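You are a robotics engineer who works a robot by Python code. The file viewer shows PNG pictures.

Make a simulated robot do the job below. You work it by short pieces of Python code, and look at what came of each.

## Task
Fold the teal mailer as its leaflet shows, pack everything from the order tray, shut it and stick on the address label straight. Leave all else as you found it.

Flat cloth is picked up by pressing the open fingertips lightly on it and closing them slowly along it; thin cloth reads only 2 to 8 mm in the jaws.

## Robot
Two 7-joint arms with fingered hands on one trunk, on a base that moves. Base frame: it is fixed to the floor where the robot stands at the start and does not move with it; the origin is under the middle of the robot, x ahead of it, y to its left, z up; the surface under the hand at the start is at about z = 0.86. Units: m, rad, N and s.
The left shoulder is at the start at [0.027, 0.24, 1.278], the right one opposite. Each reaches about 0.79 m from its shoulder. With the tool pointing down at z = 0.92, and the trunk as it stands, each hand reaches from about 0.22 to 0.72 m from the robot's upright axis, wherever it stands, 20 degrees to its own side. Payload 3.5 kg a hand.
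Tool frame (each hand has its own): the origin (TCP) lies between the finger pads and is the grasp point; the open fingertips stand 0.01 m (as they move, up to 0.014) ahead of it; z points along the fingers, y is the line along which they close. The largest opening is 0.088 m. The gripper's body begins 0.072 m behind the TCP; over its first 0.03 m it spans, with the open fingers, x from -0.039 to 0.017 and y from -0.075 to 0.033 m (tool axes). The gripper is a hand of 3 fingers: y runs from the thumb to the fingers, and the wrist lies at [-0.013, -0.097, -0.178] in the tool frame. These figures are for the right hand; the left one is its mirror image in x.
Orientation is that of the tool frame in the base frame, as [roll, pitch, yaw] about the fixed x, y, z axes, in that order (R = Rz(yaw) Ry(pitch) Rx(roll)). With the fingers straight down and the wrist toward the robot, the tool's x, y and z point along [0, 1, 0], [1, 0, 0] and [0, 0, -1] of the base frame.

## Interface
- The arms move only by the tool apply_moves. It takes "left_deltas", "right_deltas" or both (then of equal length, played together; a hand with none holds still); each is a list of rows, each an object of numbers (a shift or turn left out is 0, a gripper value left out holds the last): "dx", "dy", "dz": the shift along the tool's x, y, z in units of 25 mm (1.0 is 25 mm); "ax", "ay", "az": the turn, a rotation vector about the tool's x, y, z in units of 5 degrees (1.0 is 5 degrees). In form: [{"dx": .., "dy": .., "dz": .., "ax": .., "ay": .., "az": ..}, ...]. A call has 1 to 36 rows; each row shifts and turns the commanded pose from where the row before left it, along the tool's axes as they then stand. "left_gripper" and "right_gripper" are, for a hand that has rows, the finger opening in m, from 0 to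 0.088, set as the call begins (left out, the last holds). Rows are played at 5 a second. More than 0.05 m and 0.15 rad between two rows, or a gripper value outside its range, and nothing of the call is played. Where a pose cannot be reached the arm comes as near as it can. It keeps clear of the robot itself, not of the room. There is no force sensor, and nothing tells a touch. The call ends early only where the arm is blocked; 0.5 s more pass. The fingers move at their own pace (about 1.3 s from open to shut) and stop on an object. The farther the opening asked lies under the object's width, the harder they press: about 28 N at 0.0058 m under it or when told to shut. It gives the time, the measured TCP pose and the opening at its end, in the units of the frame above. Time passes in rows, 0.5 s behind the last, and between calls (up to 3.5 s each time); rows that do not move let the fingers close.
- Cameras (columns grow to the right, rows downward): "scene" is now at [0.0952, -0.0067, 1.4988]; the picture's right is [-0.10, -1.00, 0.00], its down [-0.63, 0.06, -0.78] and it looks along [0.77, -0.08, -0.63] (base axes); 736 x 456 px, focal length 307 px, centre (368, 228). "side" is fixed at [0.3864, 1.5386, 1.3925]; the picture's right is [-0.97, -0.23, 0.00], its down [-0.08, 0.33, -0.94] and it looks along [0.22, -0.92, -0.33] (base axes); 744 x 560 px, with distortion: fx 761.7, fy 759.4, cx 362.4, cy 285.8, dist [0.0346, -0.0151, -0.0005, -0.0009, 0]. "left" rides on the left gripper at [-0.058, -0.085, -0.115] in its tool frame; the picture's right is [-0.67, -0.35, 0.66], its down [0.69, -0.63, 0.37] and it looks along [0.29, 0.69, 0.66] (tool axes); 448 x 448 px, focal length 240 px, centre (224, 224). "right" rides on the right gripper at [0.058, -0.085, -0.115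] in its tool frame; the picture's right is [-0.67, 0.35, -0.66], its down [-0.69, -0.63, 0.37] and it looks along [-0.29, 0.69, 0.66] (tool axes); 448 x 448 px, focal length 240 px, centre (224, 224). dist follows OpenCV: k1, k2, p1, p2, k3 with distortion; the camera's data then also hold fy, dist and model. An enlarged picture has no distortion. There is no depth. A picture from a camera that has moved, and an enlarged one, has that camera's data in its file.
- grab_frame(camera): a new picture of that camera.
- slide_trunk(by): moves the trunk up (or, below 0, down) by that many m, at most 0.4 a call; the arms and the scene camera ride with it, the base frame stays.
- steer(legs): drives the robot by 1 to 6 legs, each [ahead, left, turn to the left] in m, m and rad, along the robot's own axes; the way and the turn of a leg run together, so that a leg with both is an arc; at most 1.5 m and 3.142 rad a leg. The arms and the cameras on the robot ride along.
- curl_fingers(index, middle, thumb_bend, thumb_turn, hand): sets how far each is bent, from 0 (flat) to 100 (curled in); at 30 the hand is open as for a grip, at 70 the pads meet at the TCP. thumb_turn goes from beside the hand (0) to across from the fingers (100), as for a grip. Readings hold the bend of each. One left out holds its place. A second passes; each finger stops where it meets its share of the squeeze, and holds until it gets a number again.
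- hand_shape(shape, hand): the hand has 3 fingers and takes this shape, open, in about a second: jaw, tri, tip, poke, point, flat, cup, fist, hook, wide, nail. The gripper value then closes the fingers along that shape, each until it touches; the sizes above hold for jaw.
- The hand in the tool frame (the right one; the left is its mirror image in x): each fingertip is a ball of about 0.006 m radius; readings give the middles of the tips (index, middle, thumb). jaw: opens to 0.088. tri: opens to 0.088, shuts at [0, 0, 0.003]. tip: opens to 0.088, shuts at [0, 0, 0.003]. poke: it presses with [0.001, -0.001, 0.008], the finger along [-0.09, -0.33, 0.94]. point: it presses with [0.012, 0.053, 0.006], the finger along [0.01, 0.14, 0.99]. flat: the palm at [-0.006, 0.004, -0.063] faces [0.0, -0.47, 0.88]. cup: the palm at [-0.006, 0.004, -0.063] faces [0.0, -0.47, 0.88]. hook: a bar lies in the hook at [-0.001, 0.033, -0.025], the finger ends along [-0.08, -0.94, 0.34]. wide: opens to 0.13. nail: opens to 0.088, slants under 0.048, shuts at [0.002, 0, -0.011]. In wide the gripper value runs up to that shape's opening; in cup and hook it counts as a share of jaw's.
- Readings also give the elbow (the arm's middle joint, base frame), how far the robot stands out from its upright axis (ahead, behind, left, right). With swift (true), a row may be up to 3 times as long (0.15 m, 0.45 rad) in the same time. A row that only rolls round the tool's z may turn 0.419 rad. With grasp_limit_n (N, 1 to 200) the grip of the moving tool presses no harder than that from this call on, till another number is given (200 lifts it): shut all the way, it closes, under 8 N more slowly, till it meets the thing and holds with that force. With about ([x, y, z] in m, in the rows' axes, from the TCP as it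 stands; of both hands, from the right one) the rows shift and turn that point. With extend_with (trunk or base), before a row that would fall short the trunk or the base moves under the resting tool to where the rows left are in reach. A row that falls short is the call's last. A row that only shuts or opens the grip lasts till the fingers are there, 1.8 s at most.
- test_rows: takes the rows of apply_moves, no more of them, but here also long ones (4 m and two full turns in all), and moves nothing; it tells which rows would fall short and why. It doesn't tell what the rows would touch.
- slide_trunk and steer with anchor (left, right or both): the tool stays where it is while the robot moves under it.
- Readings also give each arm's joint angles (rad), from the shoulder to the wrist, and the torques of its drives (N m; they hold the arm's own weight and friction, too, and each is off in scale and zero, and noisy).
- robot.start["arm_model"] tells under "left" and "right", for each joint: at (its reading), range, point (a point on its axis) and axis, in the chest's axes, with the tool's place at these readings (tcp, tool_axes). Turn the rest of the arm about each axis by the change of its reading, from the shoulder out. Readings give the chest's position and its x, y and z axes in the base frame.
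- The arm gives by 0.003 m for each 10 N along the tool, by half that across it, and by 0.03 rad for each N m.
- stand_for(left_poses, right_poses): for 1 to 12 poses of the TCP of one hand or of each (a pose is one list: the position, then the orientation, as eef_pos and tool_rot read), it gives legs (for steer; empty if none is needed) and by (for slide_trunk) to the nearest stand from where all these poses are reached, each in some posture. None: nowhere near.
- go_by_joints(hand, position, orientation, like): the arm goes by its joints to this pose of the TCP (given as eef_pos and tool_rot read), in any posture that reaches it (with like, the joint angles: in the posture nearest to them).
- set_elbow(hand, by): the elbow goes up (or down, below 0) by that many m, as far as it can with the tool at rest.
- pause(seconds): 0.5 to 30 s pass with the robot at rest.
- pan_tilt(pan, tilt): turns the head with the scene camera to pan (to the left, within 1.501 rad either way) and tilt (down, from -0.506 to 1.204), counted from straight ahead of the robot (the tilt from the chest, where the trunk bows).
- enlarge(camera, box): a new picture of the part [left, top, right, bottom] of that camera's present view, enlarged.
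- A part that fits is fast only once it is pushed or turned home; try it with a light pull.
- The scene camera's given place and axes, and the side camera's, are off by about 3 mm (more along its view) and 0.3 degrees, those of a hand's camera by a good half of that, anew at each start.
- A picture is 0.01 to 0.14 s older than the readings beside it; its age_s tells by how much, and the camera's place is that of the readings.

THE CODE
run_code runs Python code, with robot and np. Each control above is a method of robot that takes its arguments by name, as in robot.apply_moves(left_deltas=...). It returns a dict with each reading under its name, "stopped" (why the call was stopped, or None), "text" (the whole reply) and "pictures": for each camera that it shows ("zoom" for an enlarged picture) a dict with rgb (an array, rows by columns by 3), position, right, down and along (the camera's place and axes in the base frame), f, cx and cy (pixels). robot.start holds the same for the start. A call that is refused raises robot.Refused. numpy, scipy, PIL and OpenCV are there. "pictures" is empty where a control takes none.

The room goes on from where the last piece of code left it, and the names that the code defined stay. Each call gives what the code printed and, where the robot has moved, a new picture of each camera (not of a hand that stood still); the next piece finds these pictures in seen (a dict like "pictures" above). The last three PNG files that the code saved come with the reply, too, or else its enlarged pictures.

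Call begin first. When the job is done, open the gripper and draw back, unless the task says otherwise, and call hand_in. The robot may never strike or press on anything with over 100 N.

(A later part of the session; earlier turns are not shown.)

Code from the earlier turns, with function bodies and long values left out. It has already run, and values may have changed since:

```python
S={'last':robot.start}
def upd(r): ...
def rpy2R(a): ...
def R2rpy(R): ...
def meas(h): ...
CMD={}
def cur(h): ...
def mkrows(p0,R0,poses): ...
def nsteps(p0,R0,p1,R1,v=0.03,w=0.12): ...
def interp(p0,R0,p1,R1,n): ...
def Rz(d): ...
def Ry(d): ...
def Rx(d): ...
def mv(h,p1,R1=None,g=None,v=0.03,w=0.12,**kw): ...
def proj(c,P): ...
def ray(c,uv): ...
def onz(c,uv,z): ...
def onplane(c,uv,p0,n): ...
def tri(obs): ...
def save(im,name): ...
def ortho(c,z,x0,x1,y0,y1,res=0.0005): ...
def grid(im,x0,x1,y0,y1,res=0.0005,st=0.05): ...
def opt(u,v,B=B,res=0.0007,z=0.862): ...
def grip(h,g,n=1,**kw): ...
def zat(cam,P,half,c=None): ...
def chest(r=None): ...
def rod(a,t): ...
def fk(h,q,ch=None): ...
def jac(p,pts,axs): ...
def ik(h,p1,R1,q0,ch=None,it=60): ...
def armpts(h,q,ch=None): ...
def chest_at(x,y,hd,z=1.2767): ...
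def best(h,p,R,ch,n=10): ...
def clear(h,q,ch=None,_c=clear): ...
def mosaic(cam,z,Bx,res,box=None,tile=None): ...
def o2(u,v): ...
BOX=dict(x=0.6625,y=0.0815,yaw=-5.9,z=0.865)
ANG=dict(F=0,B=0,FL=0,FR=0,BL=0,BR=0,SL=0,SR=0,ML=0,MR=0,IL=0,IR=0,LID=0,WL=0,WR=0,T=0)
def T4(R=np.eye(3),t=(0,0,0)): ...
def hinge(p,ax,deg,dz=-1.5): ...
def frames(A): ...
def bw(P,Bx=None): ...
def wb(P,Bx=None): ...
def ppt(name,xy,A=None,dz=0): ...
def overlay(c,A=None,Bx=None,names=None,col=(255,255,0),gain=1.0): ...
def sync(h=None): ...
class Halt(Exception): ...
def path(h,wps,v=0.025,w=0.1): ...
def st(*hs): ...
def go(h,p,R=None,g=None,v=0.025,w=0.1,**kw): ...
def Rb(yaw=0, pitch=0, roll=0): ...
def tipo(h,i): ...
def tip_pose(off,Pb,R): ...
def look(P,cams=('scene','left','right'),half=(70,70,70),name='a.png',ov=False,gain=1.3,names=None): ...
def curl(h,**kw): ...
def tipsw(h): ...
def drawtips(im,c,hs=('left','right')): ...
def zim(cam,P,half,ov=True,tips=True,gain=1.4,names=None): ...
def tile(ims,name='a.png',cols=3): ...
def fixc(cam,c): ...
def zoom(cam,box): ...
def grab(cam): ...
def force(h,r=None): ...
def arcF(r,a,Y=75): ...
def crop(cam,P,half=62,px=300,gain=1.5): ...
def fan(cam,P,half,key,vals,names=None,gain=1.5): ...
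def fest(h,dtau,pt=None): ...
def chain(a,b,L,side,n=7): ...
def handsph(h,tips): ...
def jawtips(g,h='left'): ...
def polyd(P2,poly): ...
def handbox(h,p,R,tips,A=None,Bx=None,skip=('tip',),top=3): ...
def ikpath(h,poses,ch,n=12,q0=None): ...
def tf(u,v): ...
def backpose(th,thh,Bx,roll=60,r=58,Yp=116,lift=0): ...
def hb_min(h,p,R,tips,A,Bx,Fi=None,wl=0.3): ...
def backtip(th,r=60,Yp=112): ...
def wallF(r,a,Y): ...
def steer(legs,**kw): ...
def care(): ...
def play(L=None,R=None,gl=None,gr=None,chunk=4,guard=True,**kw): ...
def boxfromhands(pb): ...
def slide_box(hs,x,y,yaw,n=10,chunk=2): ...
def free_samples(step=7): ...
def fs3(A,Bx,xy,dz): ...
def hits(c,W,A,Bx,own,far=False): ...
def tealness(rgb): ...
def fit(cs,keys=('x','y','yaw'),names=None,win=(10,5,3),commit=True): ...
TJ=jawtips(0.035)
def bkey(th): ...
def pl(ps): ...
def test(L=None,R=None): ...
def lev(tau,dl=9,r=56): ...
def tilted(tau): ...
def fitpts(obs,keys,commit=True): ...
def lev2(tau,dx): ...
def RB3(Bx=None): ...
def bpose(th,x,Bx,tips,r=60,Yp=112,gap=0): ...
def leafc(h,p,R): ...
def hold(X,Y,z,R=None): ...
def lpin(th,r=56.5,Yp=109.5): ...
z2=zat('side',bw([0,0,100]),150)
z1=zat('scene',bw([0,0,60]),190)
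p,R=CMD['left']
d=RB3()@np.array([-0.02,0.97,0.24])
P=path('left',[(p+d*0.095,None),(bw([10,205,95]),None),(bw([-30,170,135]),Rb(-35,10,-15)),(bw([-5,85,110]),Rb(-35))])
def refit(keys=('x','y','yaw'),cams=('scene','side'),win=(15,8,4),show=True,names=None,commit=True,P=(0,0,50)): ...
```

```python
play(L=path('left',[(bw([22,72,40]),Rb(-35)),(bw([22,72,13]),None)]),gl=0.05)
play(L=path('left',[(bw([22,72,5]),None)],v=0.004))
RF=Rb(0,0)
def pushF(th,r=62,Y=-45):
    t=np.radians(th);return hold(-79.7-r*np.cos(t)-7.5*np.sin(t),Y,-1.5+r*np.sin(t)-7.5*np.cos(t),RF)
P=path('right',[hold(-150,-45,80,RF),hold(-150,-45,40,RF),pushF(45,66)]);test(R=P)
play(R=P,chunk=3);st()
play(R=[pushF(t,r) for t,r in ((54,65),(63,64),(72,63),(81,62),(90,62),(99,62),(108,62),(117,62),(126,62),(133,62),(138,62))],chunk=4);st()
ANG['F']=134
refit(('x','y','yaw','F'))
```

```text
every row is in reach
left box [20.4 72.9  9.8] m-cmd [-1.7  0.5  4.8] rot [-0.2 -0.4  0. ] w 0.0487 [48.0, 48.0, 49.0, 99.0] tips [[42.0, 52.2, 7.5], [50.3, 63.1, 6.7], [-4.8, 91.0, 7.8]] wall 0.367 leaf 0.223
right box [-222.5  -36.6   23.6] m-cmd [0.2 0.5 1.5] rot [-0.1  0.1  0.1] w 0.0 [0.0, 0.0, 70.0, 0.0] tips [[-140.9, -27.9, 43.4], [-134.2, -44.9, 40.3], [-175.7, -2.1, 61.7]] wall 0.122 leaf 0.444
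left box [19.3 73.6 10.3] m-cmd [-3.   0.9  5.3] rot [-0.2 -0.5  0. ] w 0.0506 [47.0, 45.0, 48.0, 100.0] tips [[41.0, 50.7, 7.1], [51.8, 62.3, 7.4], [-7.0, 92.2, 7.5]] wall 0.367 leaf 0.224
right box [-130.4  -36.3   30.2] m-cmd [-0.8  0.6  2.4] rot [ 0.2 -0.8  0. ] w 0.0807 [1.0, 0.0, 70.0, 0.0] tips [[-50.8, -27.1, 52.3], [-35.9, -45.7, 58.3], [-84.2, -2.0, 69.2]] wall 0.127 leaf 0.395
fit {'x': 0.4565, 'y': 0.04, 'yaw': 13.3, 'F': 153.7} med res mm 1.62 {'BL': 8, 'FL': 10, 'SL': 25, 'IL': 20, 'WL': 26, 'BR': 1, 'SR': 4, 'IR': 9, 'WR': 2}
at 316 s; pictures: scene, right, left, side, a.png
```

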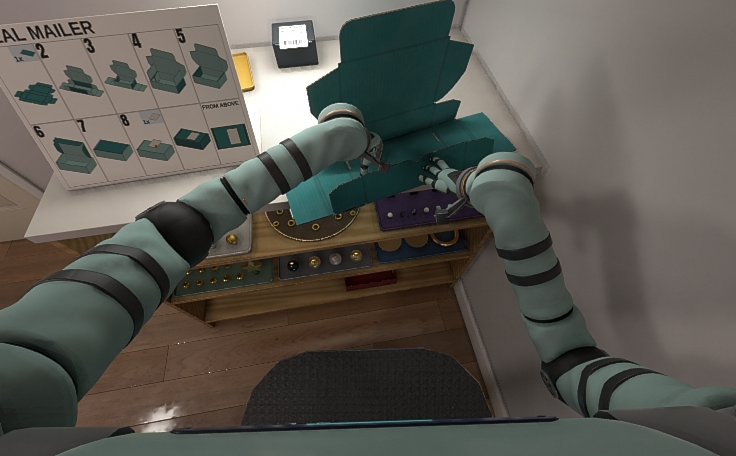

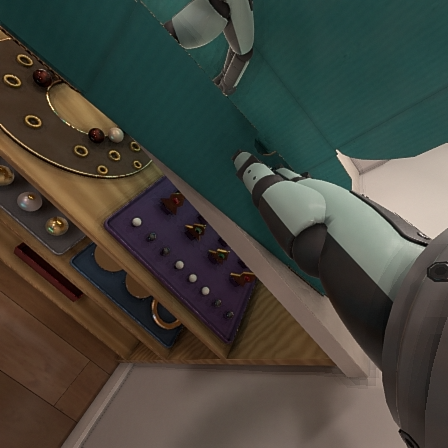

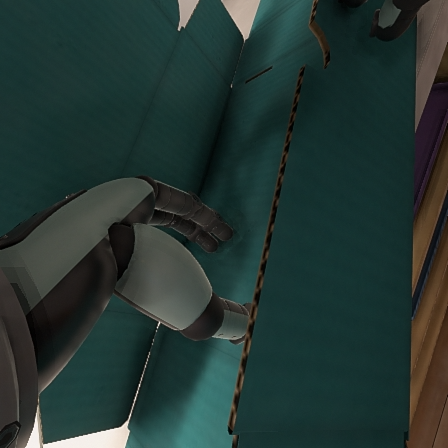

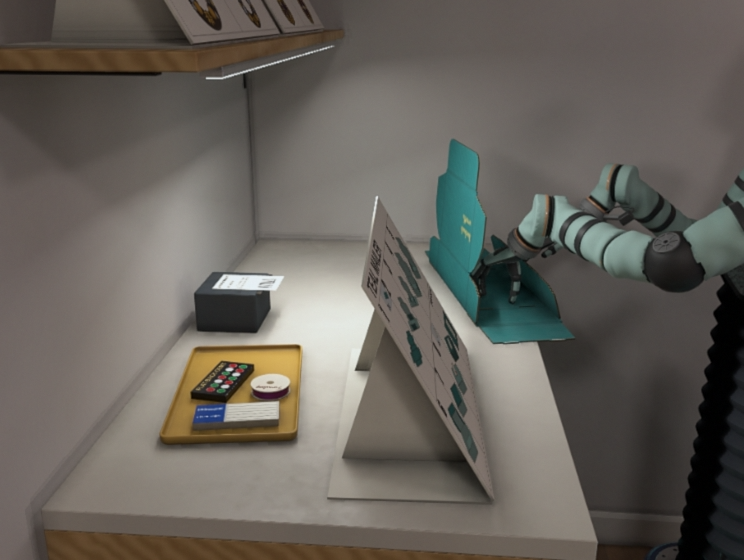

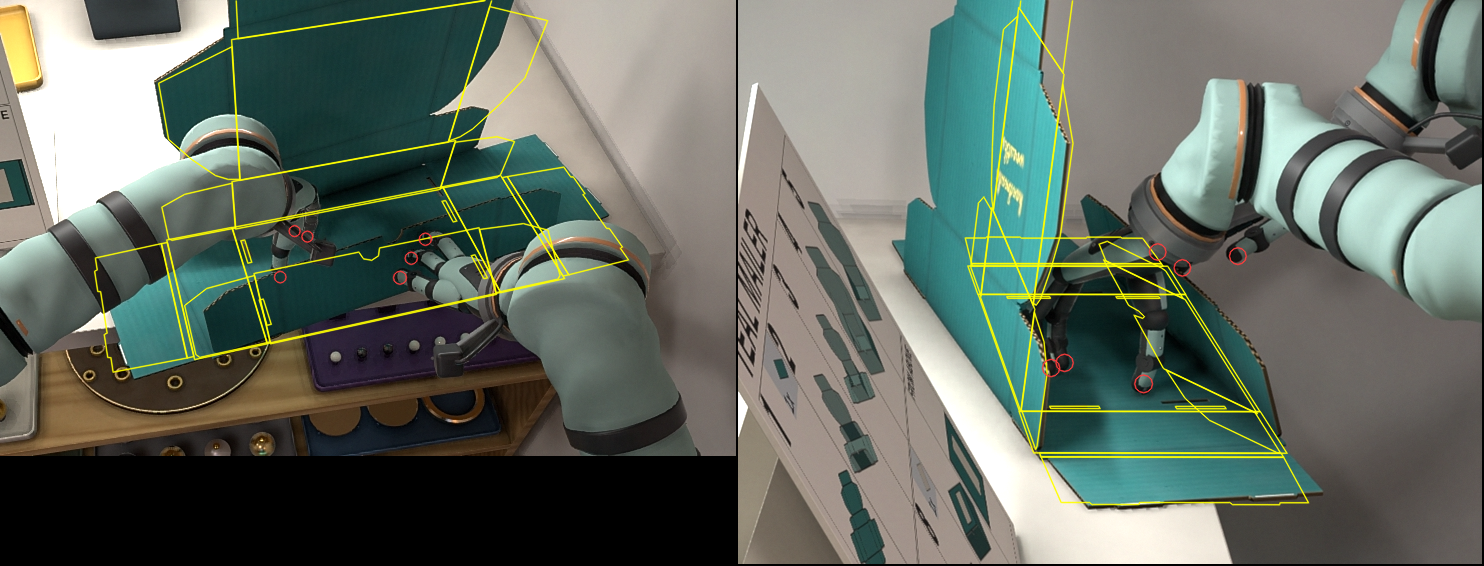

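```python
play(R=path('right',[(CMD['right'][0]+Rz(20)@np.array([-0.03,0,0.0]),None),(CMD['right'][0]+Rz(20)@np.array([-0.075,0,-0.005]),None)],v=0.015))
BOX.update(x=0.478,y=0.03,yaw=24);ANG['F']=72
refit(('x','y','yaw','F','B'),win=(25,15,8,4));st()
```

```text
fit {'x': 0.4812, 'y': 0.0406, 'yaw': 21.4, 'F': 67.1, 'B': 93.5} med res mm 0.57 {'base': 2, 'F': 18, 'LID': 4, 'T': 13, 'BL': 9, 'FL': 28, 'SL': 20, 'IL': 61, 'WL': 37, 'BR': 41, 'FR': 16, 'SR': 21, 'IR': 52, 'WR': 53}
left box [ 4.5 77.5 10.1] m-cmd [-3.1  0.5  5.1] rot [-0.3 -0.3  0. ] w 0.0474 [48.0, 50.0, 49.0, 100.0] tips [[23.1, 53.7, 6.9], [31.3, 63.7, 7.6], [-17.4, 99.1, 8.0]] wall 0.366 leaf 0.225
right box [-235.1   -6.9   25.8] m-cmd [ 0.9 -1.7  3. ] rot [-0.1 -0.1  0.1] w 0.0807 [1.0, 0.0, 70.0, 0.0] tips [[-154.8, -10.8, 46.8], [-148.4, -30.4, 42.6], [-183.4, 19.5, 64.1]] wall 0.116 leaf 0.442
at 318 s; pictures: scene, right, side, a.png
```

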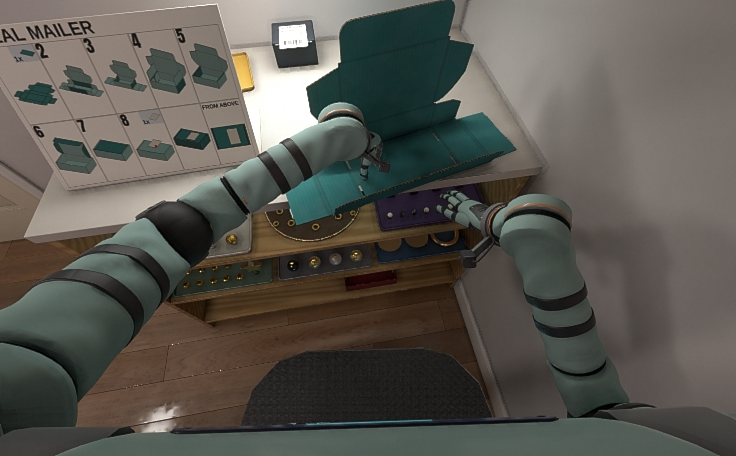

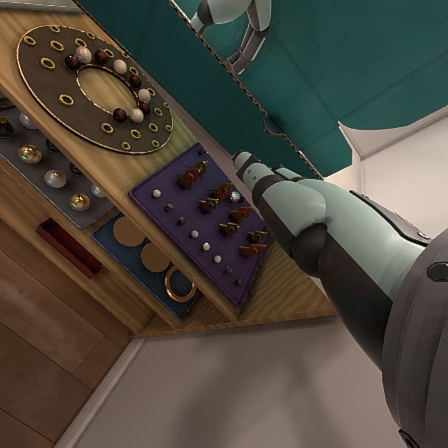

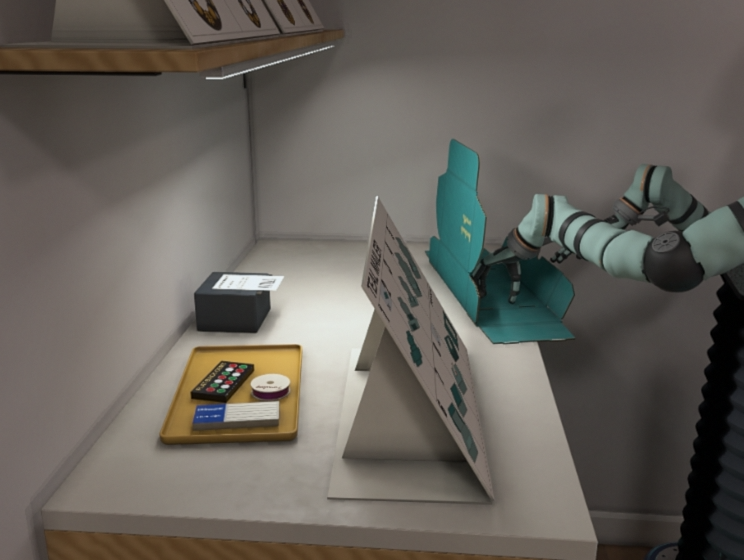

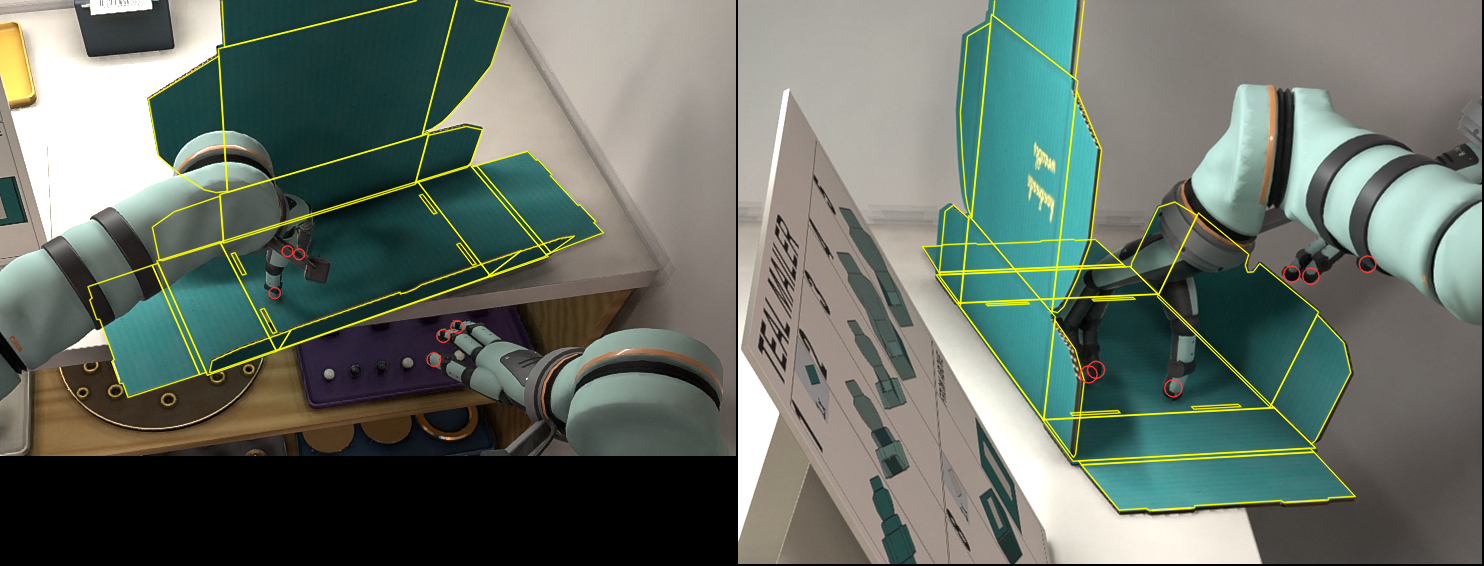

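```python
sync('left')
play(L=path('left',[(CMD['left'][0]+[0,0,0.03],None),(bw([20,25,30]),Rb(-68))]),chunk=3)
upd(robot.hand_shape(shape='wide',hand='left'))
play(L=[CMD['left']]*3,gl=0.105)
play(L=path('left',[(bw([20,25,6]),None)],v=0.012));play(L=path('left',[(bw([20,25,-4]),None)],v=0.004));st()
RF=Rb(-8,0)
P=path('right',[hold(-140,22,45,RF),pushF(62,62,22)]);play(R=P,chunk=3)
play(R=[pushF(t,58,22) for t in (72,82,92,102,112)],chunk=5);st()
ANG['F']=108
refit(('x','y','yaw','F'))
```

```text
left box [21.7 23.5  1.6] m-cmd [ 2.2 -0.8  5.6] rot [-0.7 -0.9 -0.2] w 0.1068 [25.0, 24.0, 0.0, 100.0] tips [[38.6, -32.1, 5.6], [53.0, -27.8, 5.6], [-0.5, 77.9, 4.6]] wall 0.306 leaf 0.213
right box [-236.6   -5.1   25.6] m-cmd [-1.1 -0.6  2.8] rot [-0.1 -0.1  0.1] w 0.0807 [1.0, 0.0, 70.0, 0.0] tips [[-156.3, -9.0, 46.6], [-149.9, -28.6, 42.4], [-184.9, 21.3, 63.9]] wall 0.118 leaf 0.442
left box [22.2 23.1  2.1] m-cmd [ 2.8 -1.   6.1] rot [-0.9 -1.3 -0.3] w 0.1057 [25.0, 24.0, 0.0, 100.0] tips [[38.9, -32.5, 6.5], [51.6, -28.2, 5.7], [-0.3, 77.6, 4.8]] wall 0.307 leaf 0.21
right box [-152.3   41.8   38.2] m-cmd [ 1.9 -0.1  0.9] rot [-0.2 -0.3 -0.1] w 0.0807 [1.0, 1.0, 70.0, 0.0] tips [[-72.0, 39.7, 59.3], [-67.6, 21.1, 51.4], [-101.2, 69.4, 76.5]] wall 0.134 leaf 0.352
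fit {'x': 0.4813, 'y': 0.0406, 'yaw': 21.4, 'F': 110.7} med res mm 0.56 {'base': 1, 'F': 20, 'LID': 4, 'T': 12, 'BL': 9, 'FL': 27, 'SL': 22, 'IL': 62, 'WL': 33, 'BR': 41, 'SR': 11, 'IR': 46, 'WR': 56}
at 330 s; pictures: scene, right, left, side, a.png
```

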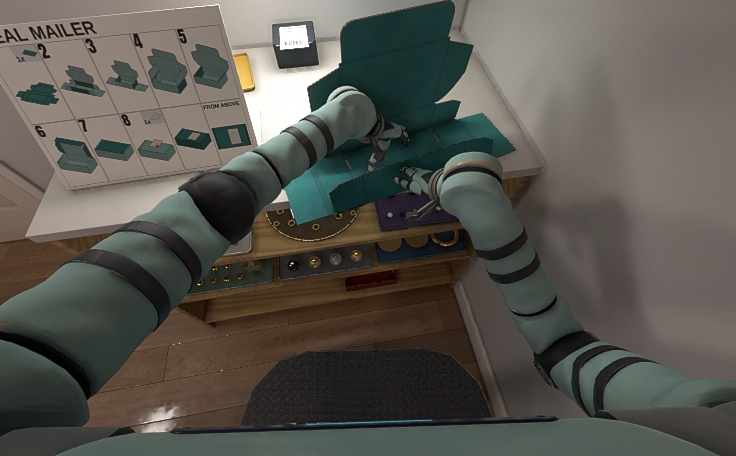

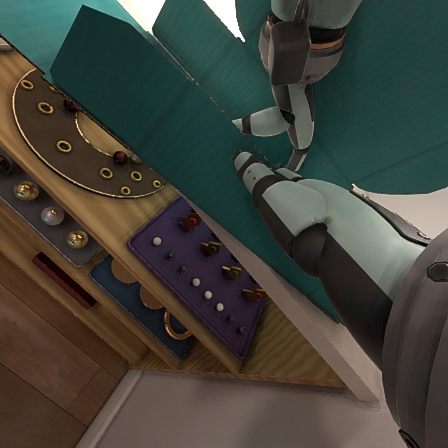

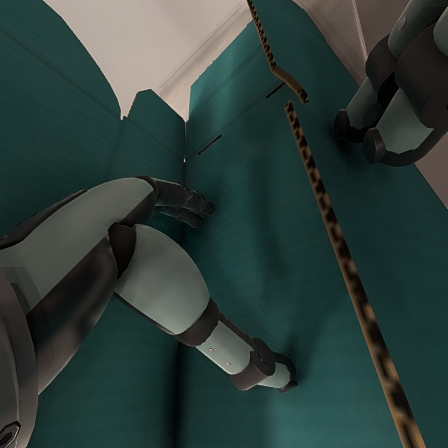

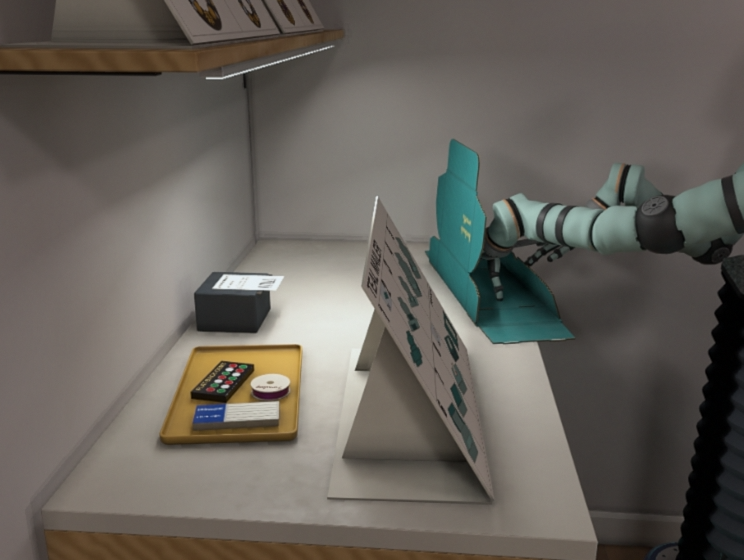

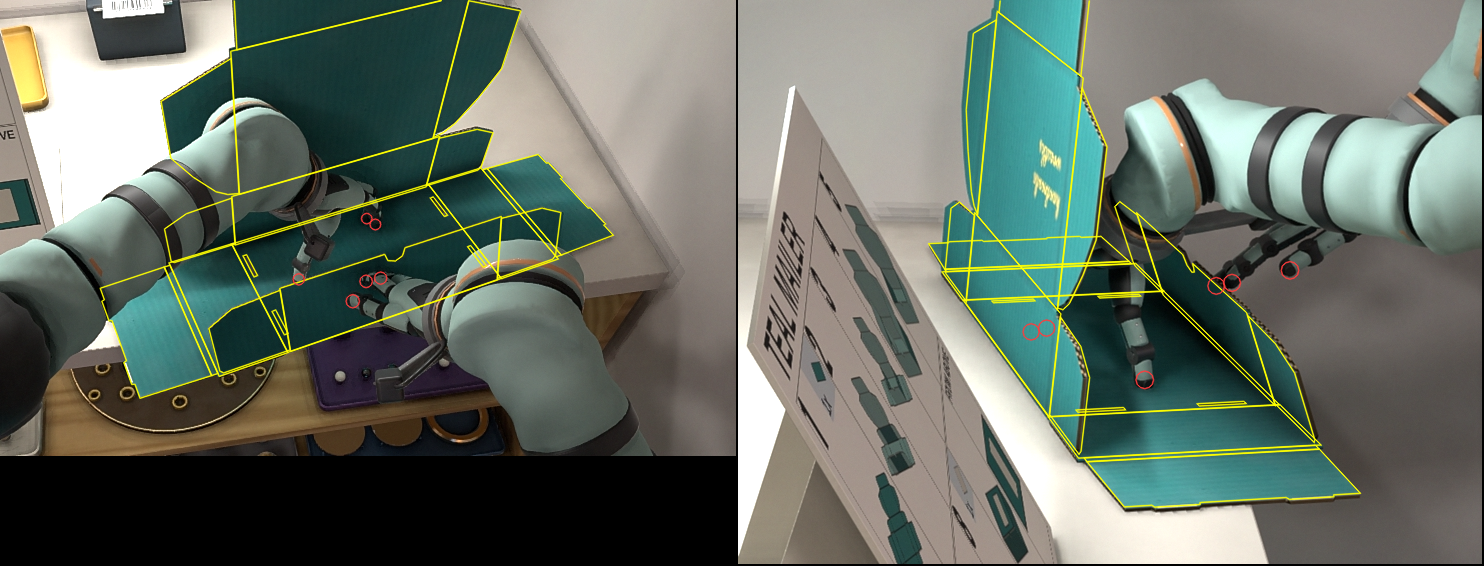

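```python
def cycleF(a,r=55):
    global RF
    RF=Rb(-8,-5)
    play(R=[pushF(t,r,22) for t in np.r_[np.arange(112,a,9),a]],chunk=6)
    ANG['F']=a-4;refit(('F',),show=False,cams=('scene','side','left'));im=overlay(S['cs'][1],gain=1.5)
    play(R=[pushF(t,r,22) for t in (120,108,96,84,74)],chunk=6)
    ANG['F']=88;refit(('x','y','yaw','F'),show=False,cams=('scene','side'))
    tile([im,overlay(S['cs'][1],gain=1.5)])
cycleF(138);st()
```

```text
fit {'F': 131.8} med res mm 0.68 {'base': 1, 'F': 2, 'LID': 4, 'T': 12, 'BL': 9, 'FL': 10, 'SL': 30, 'IL': 62, 'WL': 33, 'BR': 59, 'FR': 21, 'SR': 18, 'IR': 71, 'WR': 67}
fit {'x': 0.4813, 'y': 0.0406, 'yaw': 21.4, 'F': 88.2} med res mm 0.57 {'base': 1, 'F': 25, 'LID': 4, 'T': 12, 'BL': 9, 'FL': 28, 'SL': 21, 'IL': 61, 'WL': 33, 'BR': 41, 'SR': 11, 'IR': 47, 'WR': 56}
left box [21.4 22.4  1.7] m-cmd [ 2.4 -1.9  5.7] rot [-1.2 -1.2 -0.2] w 0.1055 [25.0, 24.0, 0.0, 100.0] tips [[38.3, -33.1, 6.2], [51.6, -28.4, 4.7], [-1.3, 76.9, 4.3]] wall 0.307 leaf 0.21
right box [-192.3   43.3   38.9] m-cmd [-0.1  0.5 -0.6] rot [-0.2  0.  -0. ] w 0.0807 [1.0, 0.0, 70.0, 0.0] tips [[-110.4, 40.9, 52.6], [-104.5, 21.4, 48.1], [-138.0, 70.4, 72.8]] wall 0.137 leaf 0.376
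at 332 s; pictures: scene, right, side, a.png
```

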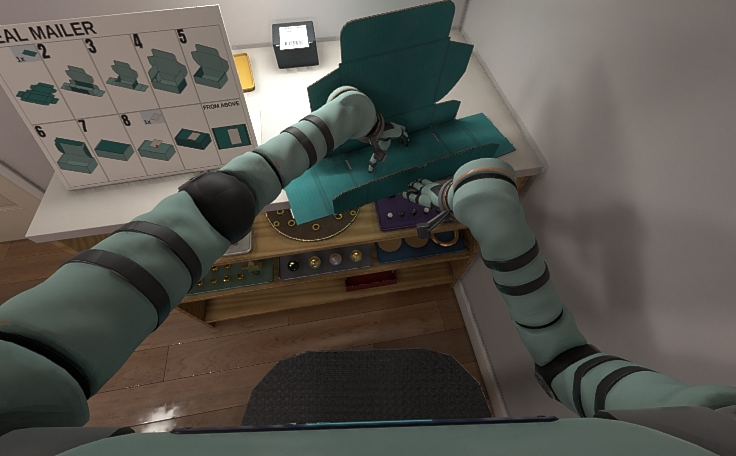

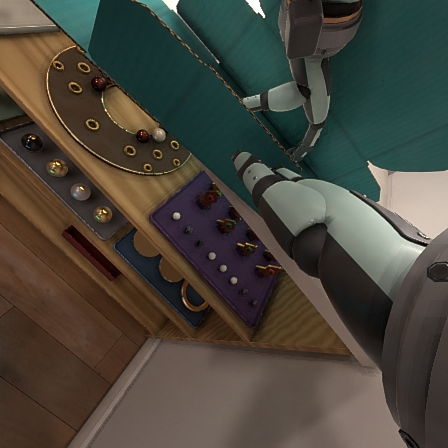

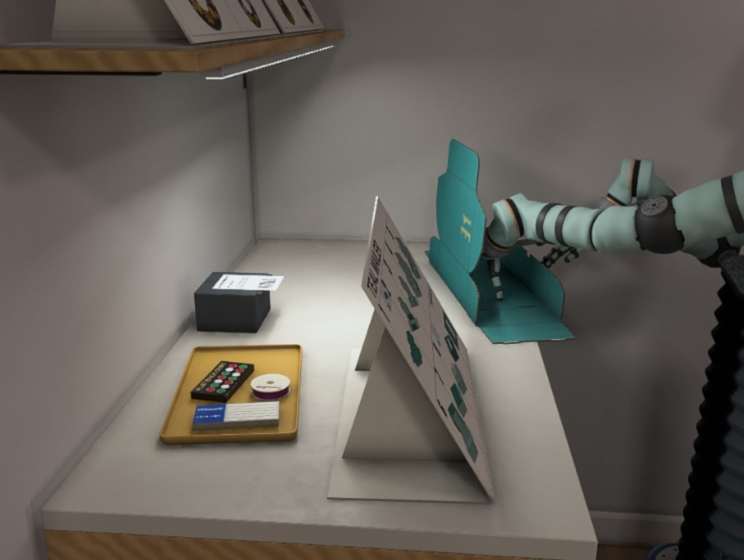

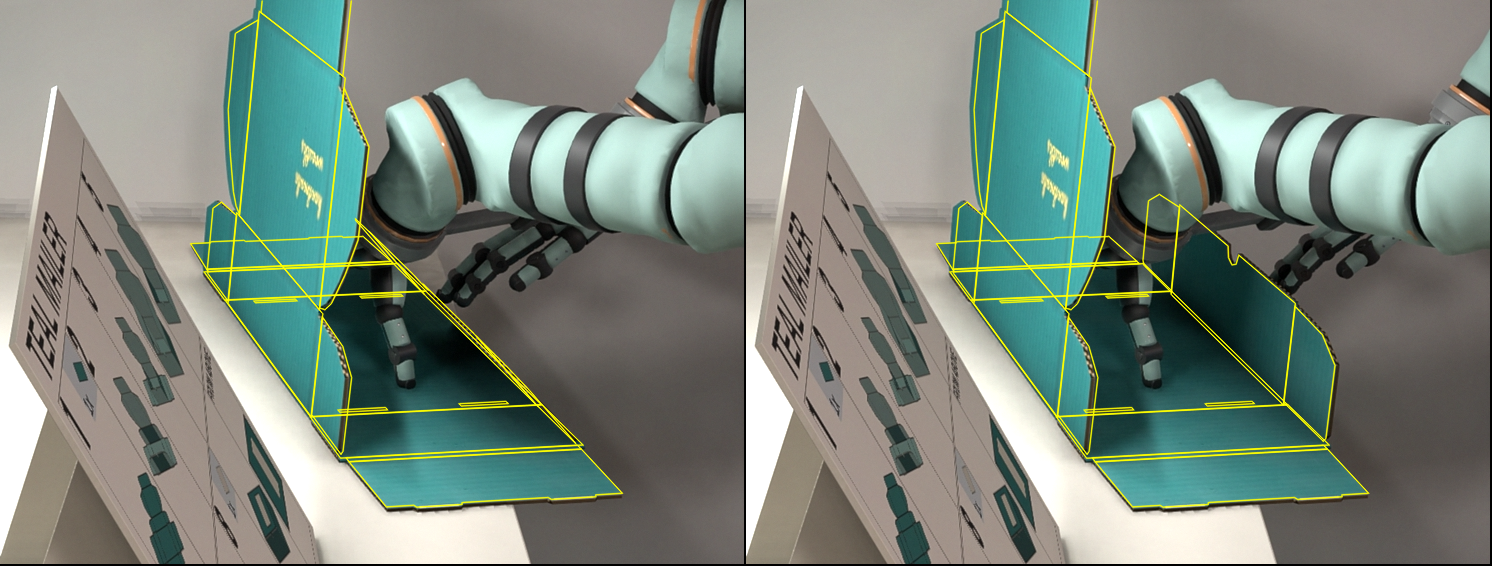

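```python
play(R=[pushF(t,55,22) for t in (85,95,104)],chunk=6)
cycleF(141)
```

```text
fit {'F': 132.4} med res mm 0.65 {'base': 1, 'F': 2, 'LID': 4, 'T': 12, 'BL': 9, 'FL': 10, 'SL': 30, 'IL': 63, 'WL': 33, 'BR': 59, 'FR': 18, 'SR': 16, 'IR': 70, 'WR': 69}
fit {'x': 0.4813, 'y': 0.0407, 'yaw': 21.4, 'F': 93.9} med res mm 0.6 {'base': 1, 'F': 25, 'LID': 4, 'T': 12, 'BL': 9, 'FL': 28, 'SL': 21, 'IL': 62, 'WL': 33, 'BR': 41, 'SR': 11, 'IR': 47, 'WR': 56}
at 337 s; pictures: scene, side, a.png
```

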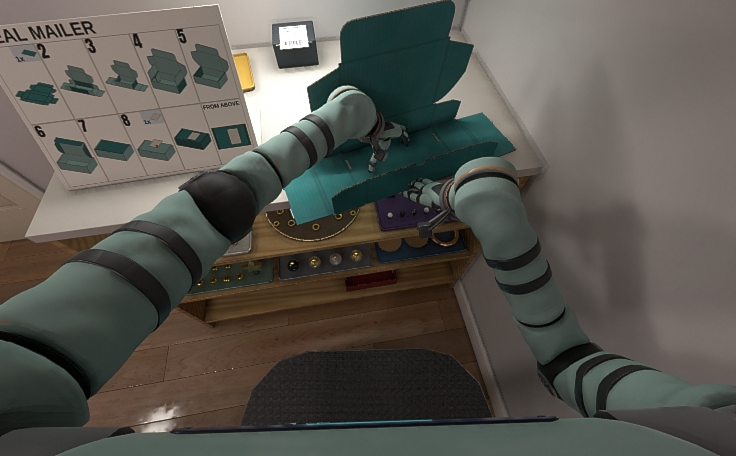

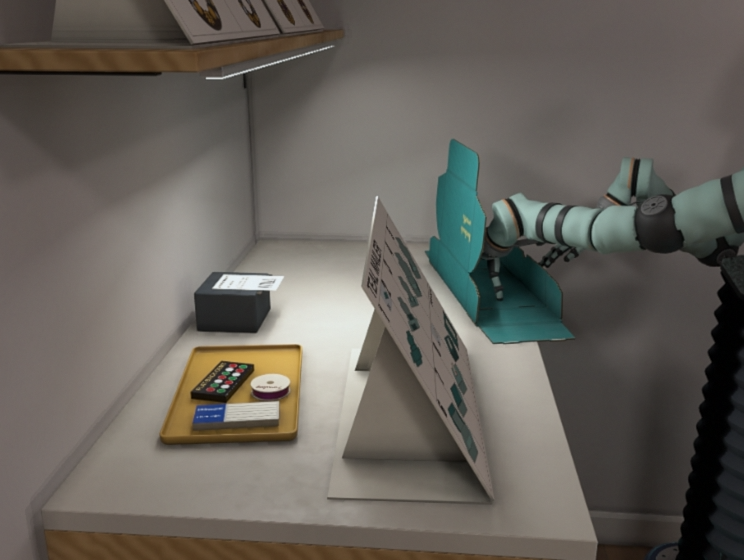

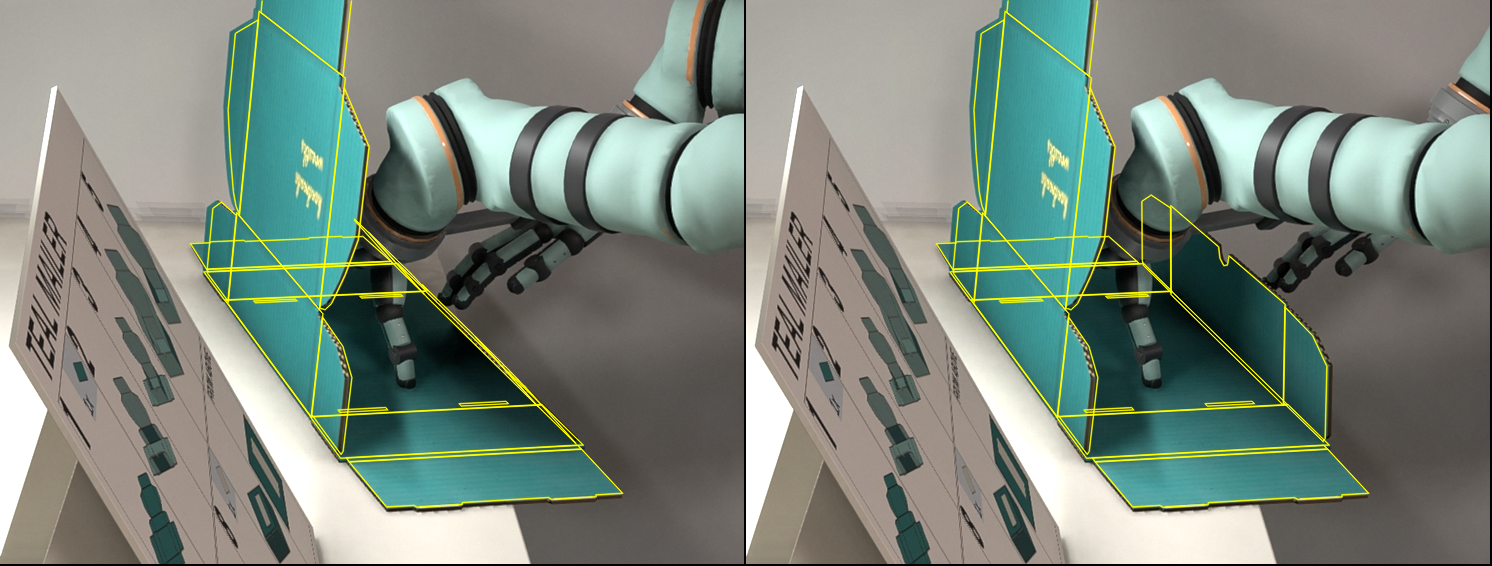

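```python
play(R=path('right',[hold(-150,-20,70,Rb(-8,0)),hold(-120,-170,90,Rb(-12,0))]),chunk=3)
r=curl('right',index=32,middle=32);print(r['right_fingertips'],r['right_bend']);sync('right')
BL={'right':np.array(r['right_fingertips'])}
def earpose(h,sx,sy,phi,R,r=52,z=41,gap=0):
    H=np.array([sx*79.7,sy*120.2]);f=np.radians(phi)
    d=np.array([-sx*np.sin(f),sy*np.cos(f)]);n=np.array([sx*np.cos(f),sy*np.sin(f)])
    c=(BL[h][:2]@R.T)@RB3()*1000;m=c.mean(0);cn=((c-m)[:,:2]@n).min()
    q=H+d*r+n*(7.5+gap-cn)
    return bw([q[0],q[1],z])-R@BL[h][:2].mean(0),R
RE=Rb(-12)
for phi in (0,45,90,130):
    print(phi,handbox('right',*earpose('right',-1,-1,phi,RE),BL['right'],dict(ANG,FR=phi),top=4,skip=('thumb',)),handbox('right',*earpose('right',1,-1,phi,RE),BL['right'],dict(ANG,BR=phi,FR=85),top=4,skip=('thumb',)))
st()
```

```text
elbow 0.035 -> 0.068
[[0.0055, 0.0469, 0.0037], [-0.0094, 0.048, 0.0028], [0.0343, 0.0468, -0.0383]] [33.0, 32.0, 33.0, 15.0]
0 [('FR:fing', -6), ('FR:fdist', -2), ('FR:tip', 3), ('F:tip', 14)] [('WR:fing', -6), ('WR:palm', 1), ('WR:tdist', 1), ('BR:tip', 3)]
45 [('FR:fing', -3), ('FR:fdist', -1), ('FR:tip', 2), ('FR:tdist', 14)] [('BR:tip', 2), ('BR:fdist', 7), ('WR:tip', 9), ('BR:fing', 9)]
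90 [('FR:tip', 0), ('FR:fdist', 1), ('FR:fing', 2), ('FR:tdist', 22)] [('BR:tip', 0), ('BR:fing', 1), ('BR:fdist', 1), ('BR:tdist', 23)]
130 [('FR:tip', -2), ('FR:fdist', 2), ('FR:fing', 4), ('FR:tdist', 27)] [('BR:fing', -8), ('BR:fdist', -5), ('BR:tip', -2), ('LID:fing', 25)]
left box [22.5 23.9  1.9] m-cmd [ 2.9 -0.1  5.9] rot [-0.7 -1.  -0.3] w 0.1059 [25.0, 25.0, 0.0, 100.0] tips [[39.3, -31.7, 6.0], [53.2, -27.2, 5.2], [-2.3, 77.5, 4.3]] wall 0.305 leaf 0.213
right box [-206.5 -144.6   72.2] m-cmd [0. 0. 0.] rot [0. 0. 0.] w 0.0358 [33.0, 32.0, 33.0, 15.0] tips [[-159.5, -149.3, 68.5], [-161.6, -164.1, 69.4], [-153.4, -121.1, 110.5]] wall 0.068 leaf 0.539
at 344 s; pictures: scene, right, side
```

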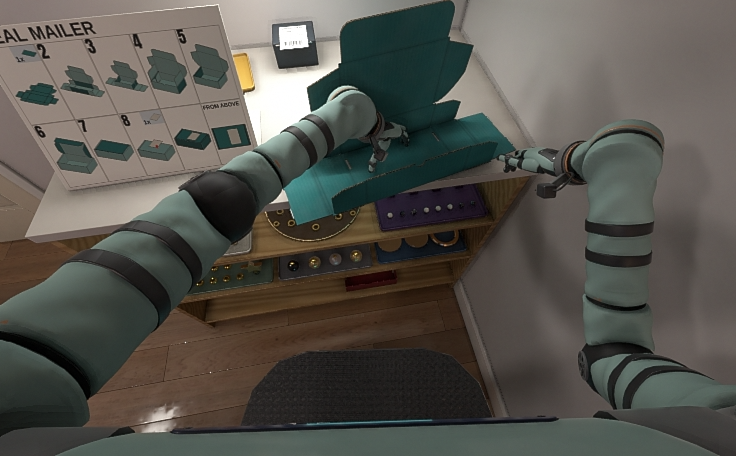

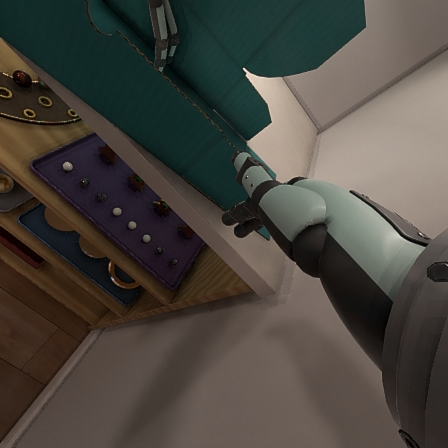

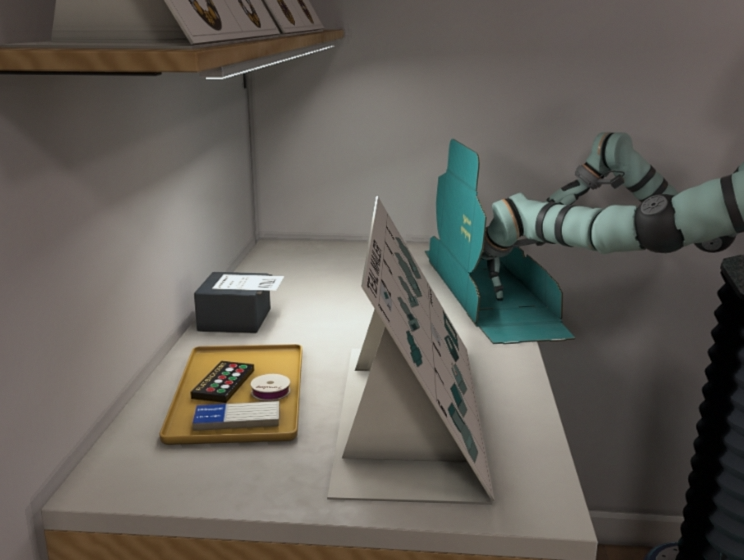

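```python
def ear(h,sx,sy,R,phis,r=52,z=40,chunk=4):
    P=[earpose(h,sx,sy,f,R,r=r,z=z) for f in phis]
    return play(**{'L' if h=='left' else 'R':P},chunk=chunk)
play(R=path('right',[earpose('right',-1,-1,0,RE,gap=25),earpose('right',-1,-1,0,RE,gap=8)]),chunk=2)
ear('right',-1,-1,RE,np.arange(0,129,16));ANG['FR']=128
ims=[zim('scene',bw([-50,-110,30]),70,names=['FR','F','base']),zim('right',bw([-50,-110,30]),150,names=['FR','F','base'])]
ear('right',-1,-1,RE,(112,96,80,64));ANG['FR']=85
ims+=[zim('scene',bw([-50,-110,30]),70,names=['FR','F','base']),zim('right',bw([-50,-110,30]),150,names=['FR','F','base'])]
tile(ims,cols=2);st()
```

```text
left box [21.9 22.8  2.4] m-cmd [ 2.7 -1.3  6.4] rot [-1.  -1.1 -0.2] w 0.1059 [25.0, 25.0, 0.0, 100.0] tips [[38.8, -32.7, 6.8], [51.9, -27.5, 5.7], [-1.9, 76.9, 4.5]] wall 0.307 leaf 0.212
right box [ -87.4 -143.9   45.2] m-cmd [-2.1 -0.3  1.9] rot [-0.  -0.2  0.2] w 0.0385 [29.0, 32.0, 33.0, 16.0] tips [[-37.5, -155.1, 44.0], [-42.0, -163.4, 42.6], [-34.7, -119.8, 83.6]] wall 0.096 leaf 0.471
at 351 s; pictures: scene, right, side, a.png
```

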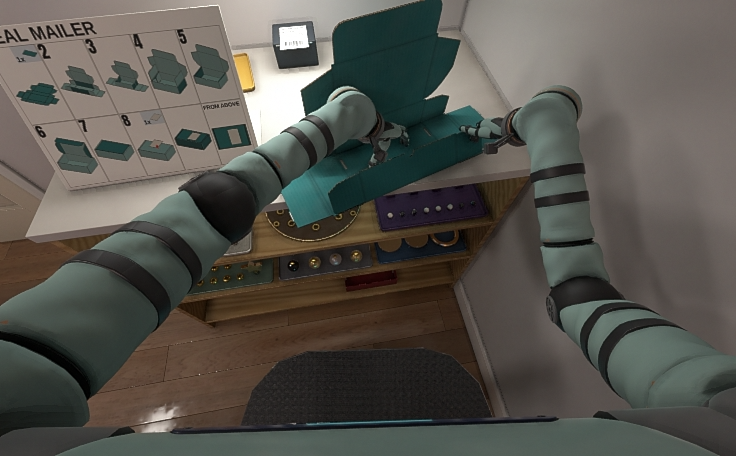

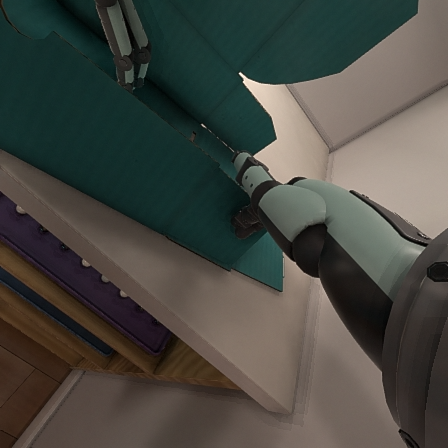

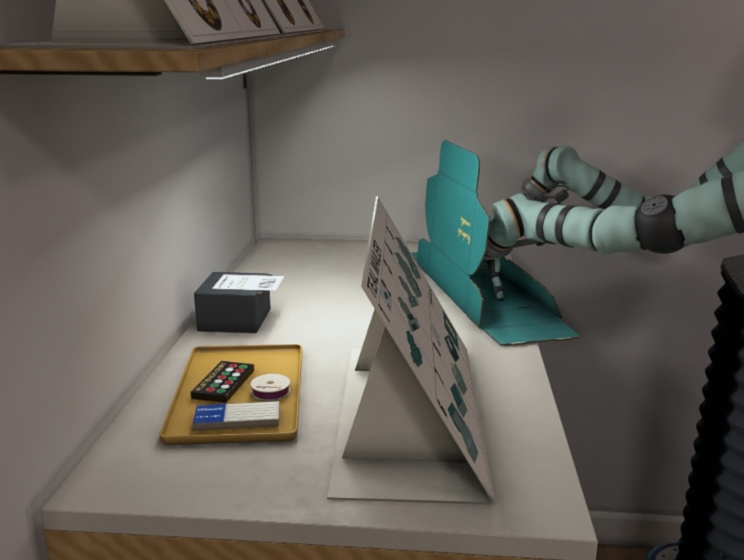

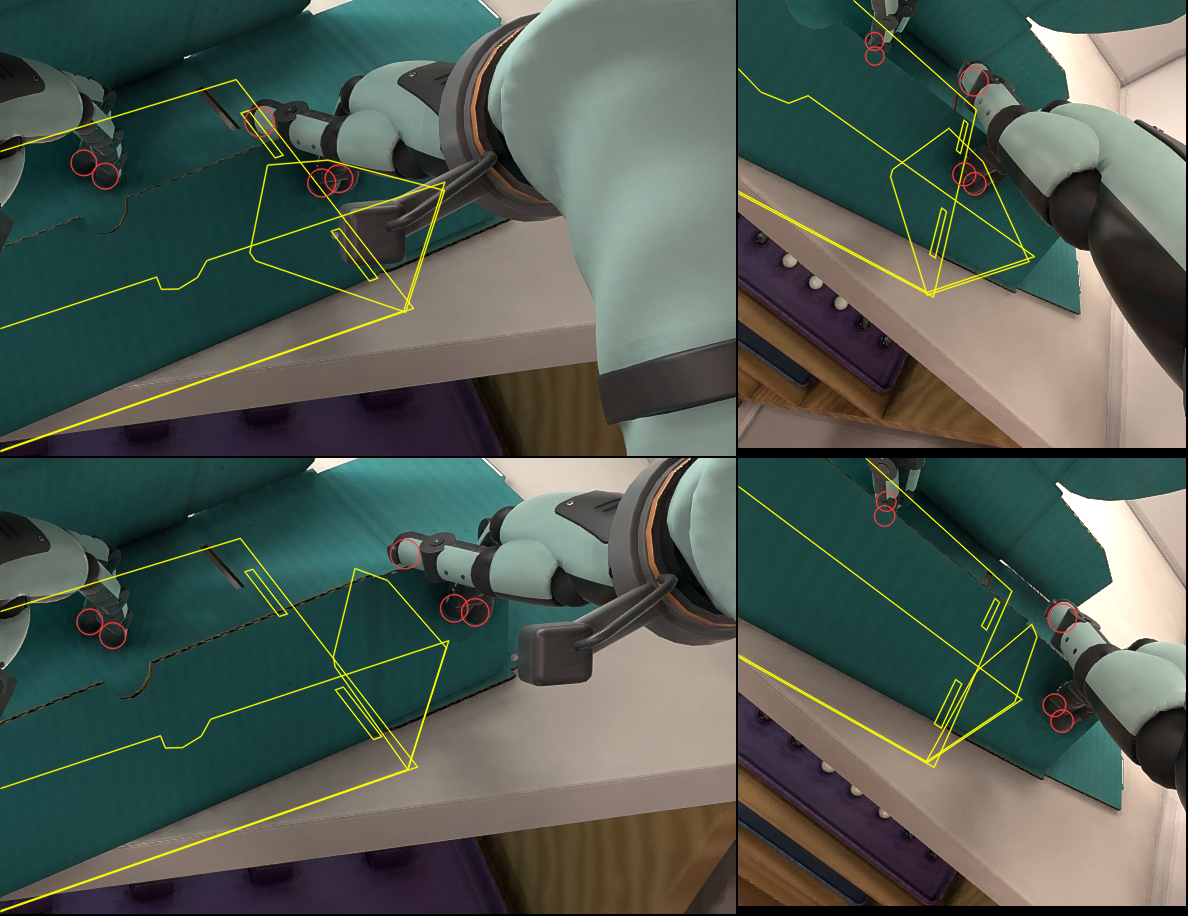

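```python
play(R=path('right',[(CMD['right'][0]+Rz(25)@np.array([-0.055,0,0.0]),None)],v=0.015))
ANG.update(FR=0,F=95);BOX.update(yaw=27,x=0.485)
refit(('x','y','yaw','F','B','FR'),win=(25,15,8,4));st()
```

```text
fit {'x': 0.492, 'y': 0.0521, 'yaw': 26.4, 'F': 99.0, 'B': 93.8, 'FR': 1.1} med res mm 0.55 {'base': 2, 'F': 19, 'LID': 4, 'T': 14, 'BL': 10, 'FL': 28, 'SL': 20, 'IL': 60, 'WL': 30, 'BR': 42, 'FR': 10, 'SR': 21, 'IR': 37, 'WR': 51}
left box [ 9.  15.3  2.4] m-cmd [ 2.6 -1.4  6.4] rot [-0.9 -1.2 -0.4] w 0.1059 [25.0, 25.0, 0.0, 100.0] tips [[20.8, -41.5, 6.8], [34.3, -37.5, 5.7], [-9.8, 71.3, 4.5]] wall 0.307 leaf 0.212
right box [-168.3 -139.    43.7] m-cmd [-1.9  0.9  0.4] rot [-0.  -0.2  0.2] w 0.0363 [32.0, 32.0, 33.0, 16.0] tips [[-121.6, -148.4, 40.7], [-125.3, -162.2, 41.0], [-113.7, -119.6, 82.1]] wall 0.081 leaf 0.502
at 352 s; pictures: scene, right, side, a.png
```

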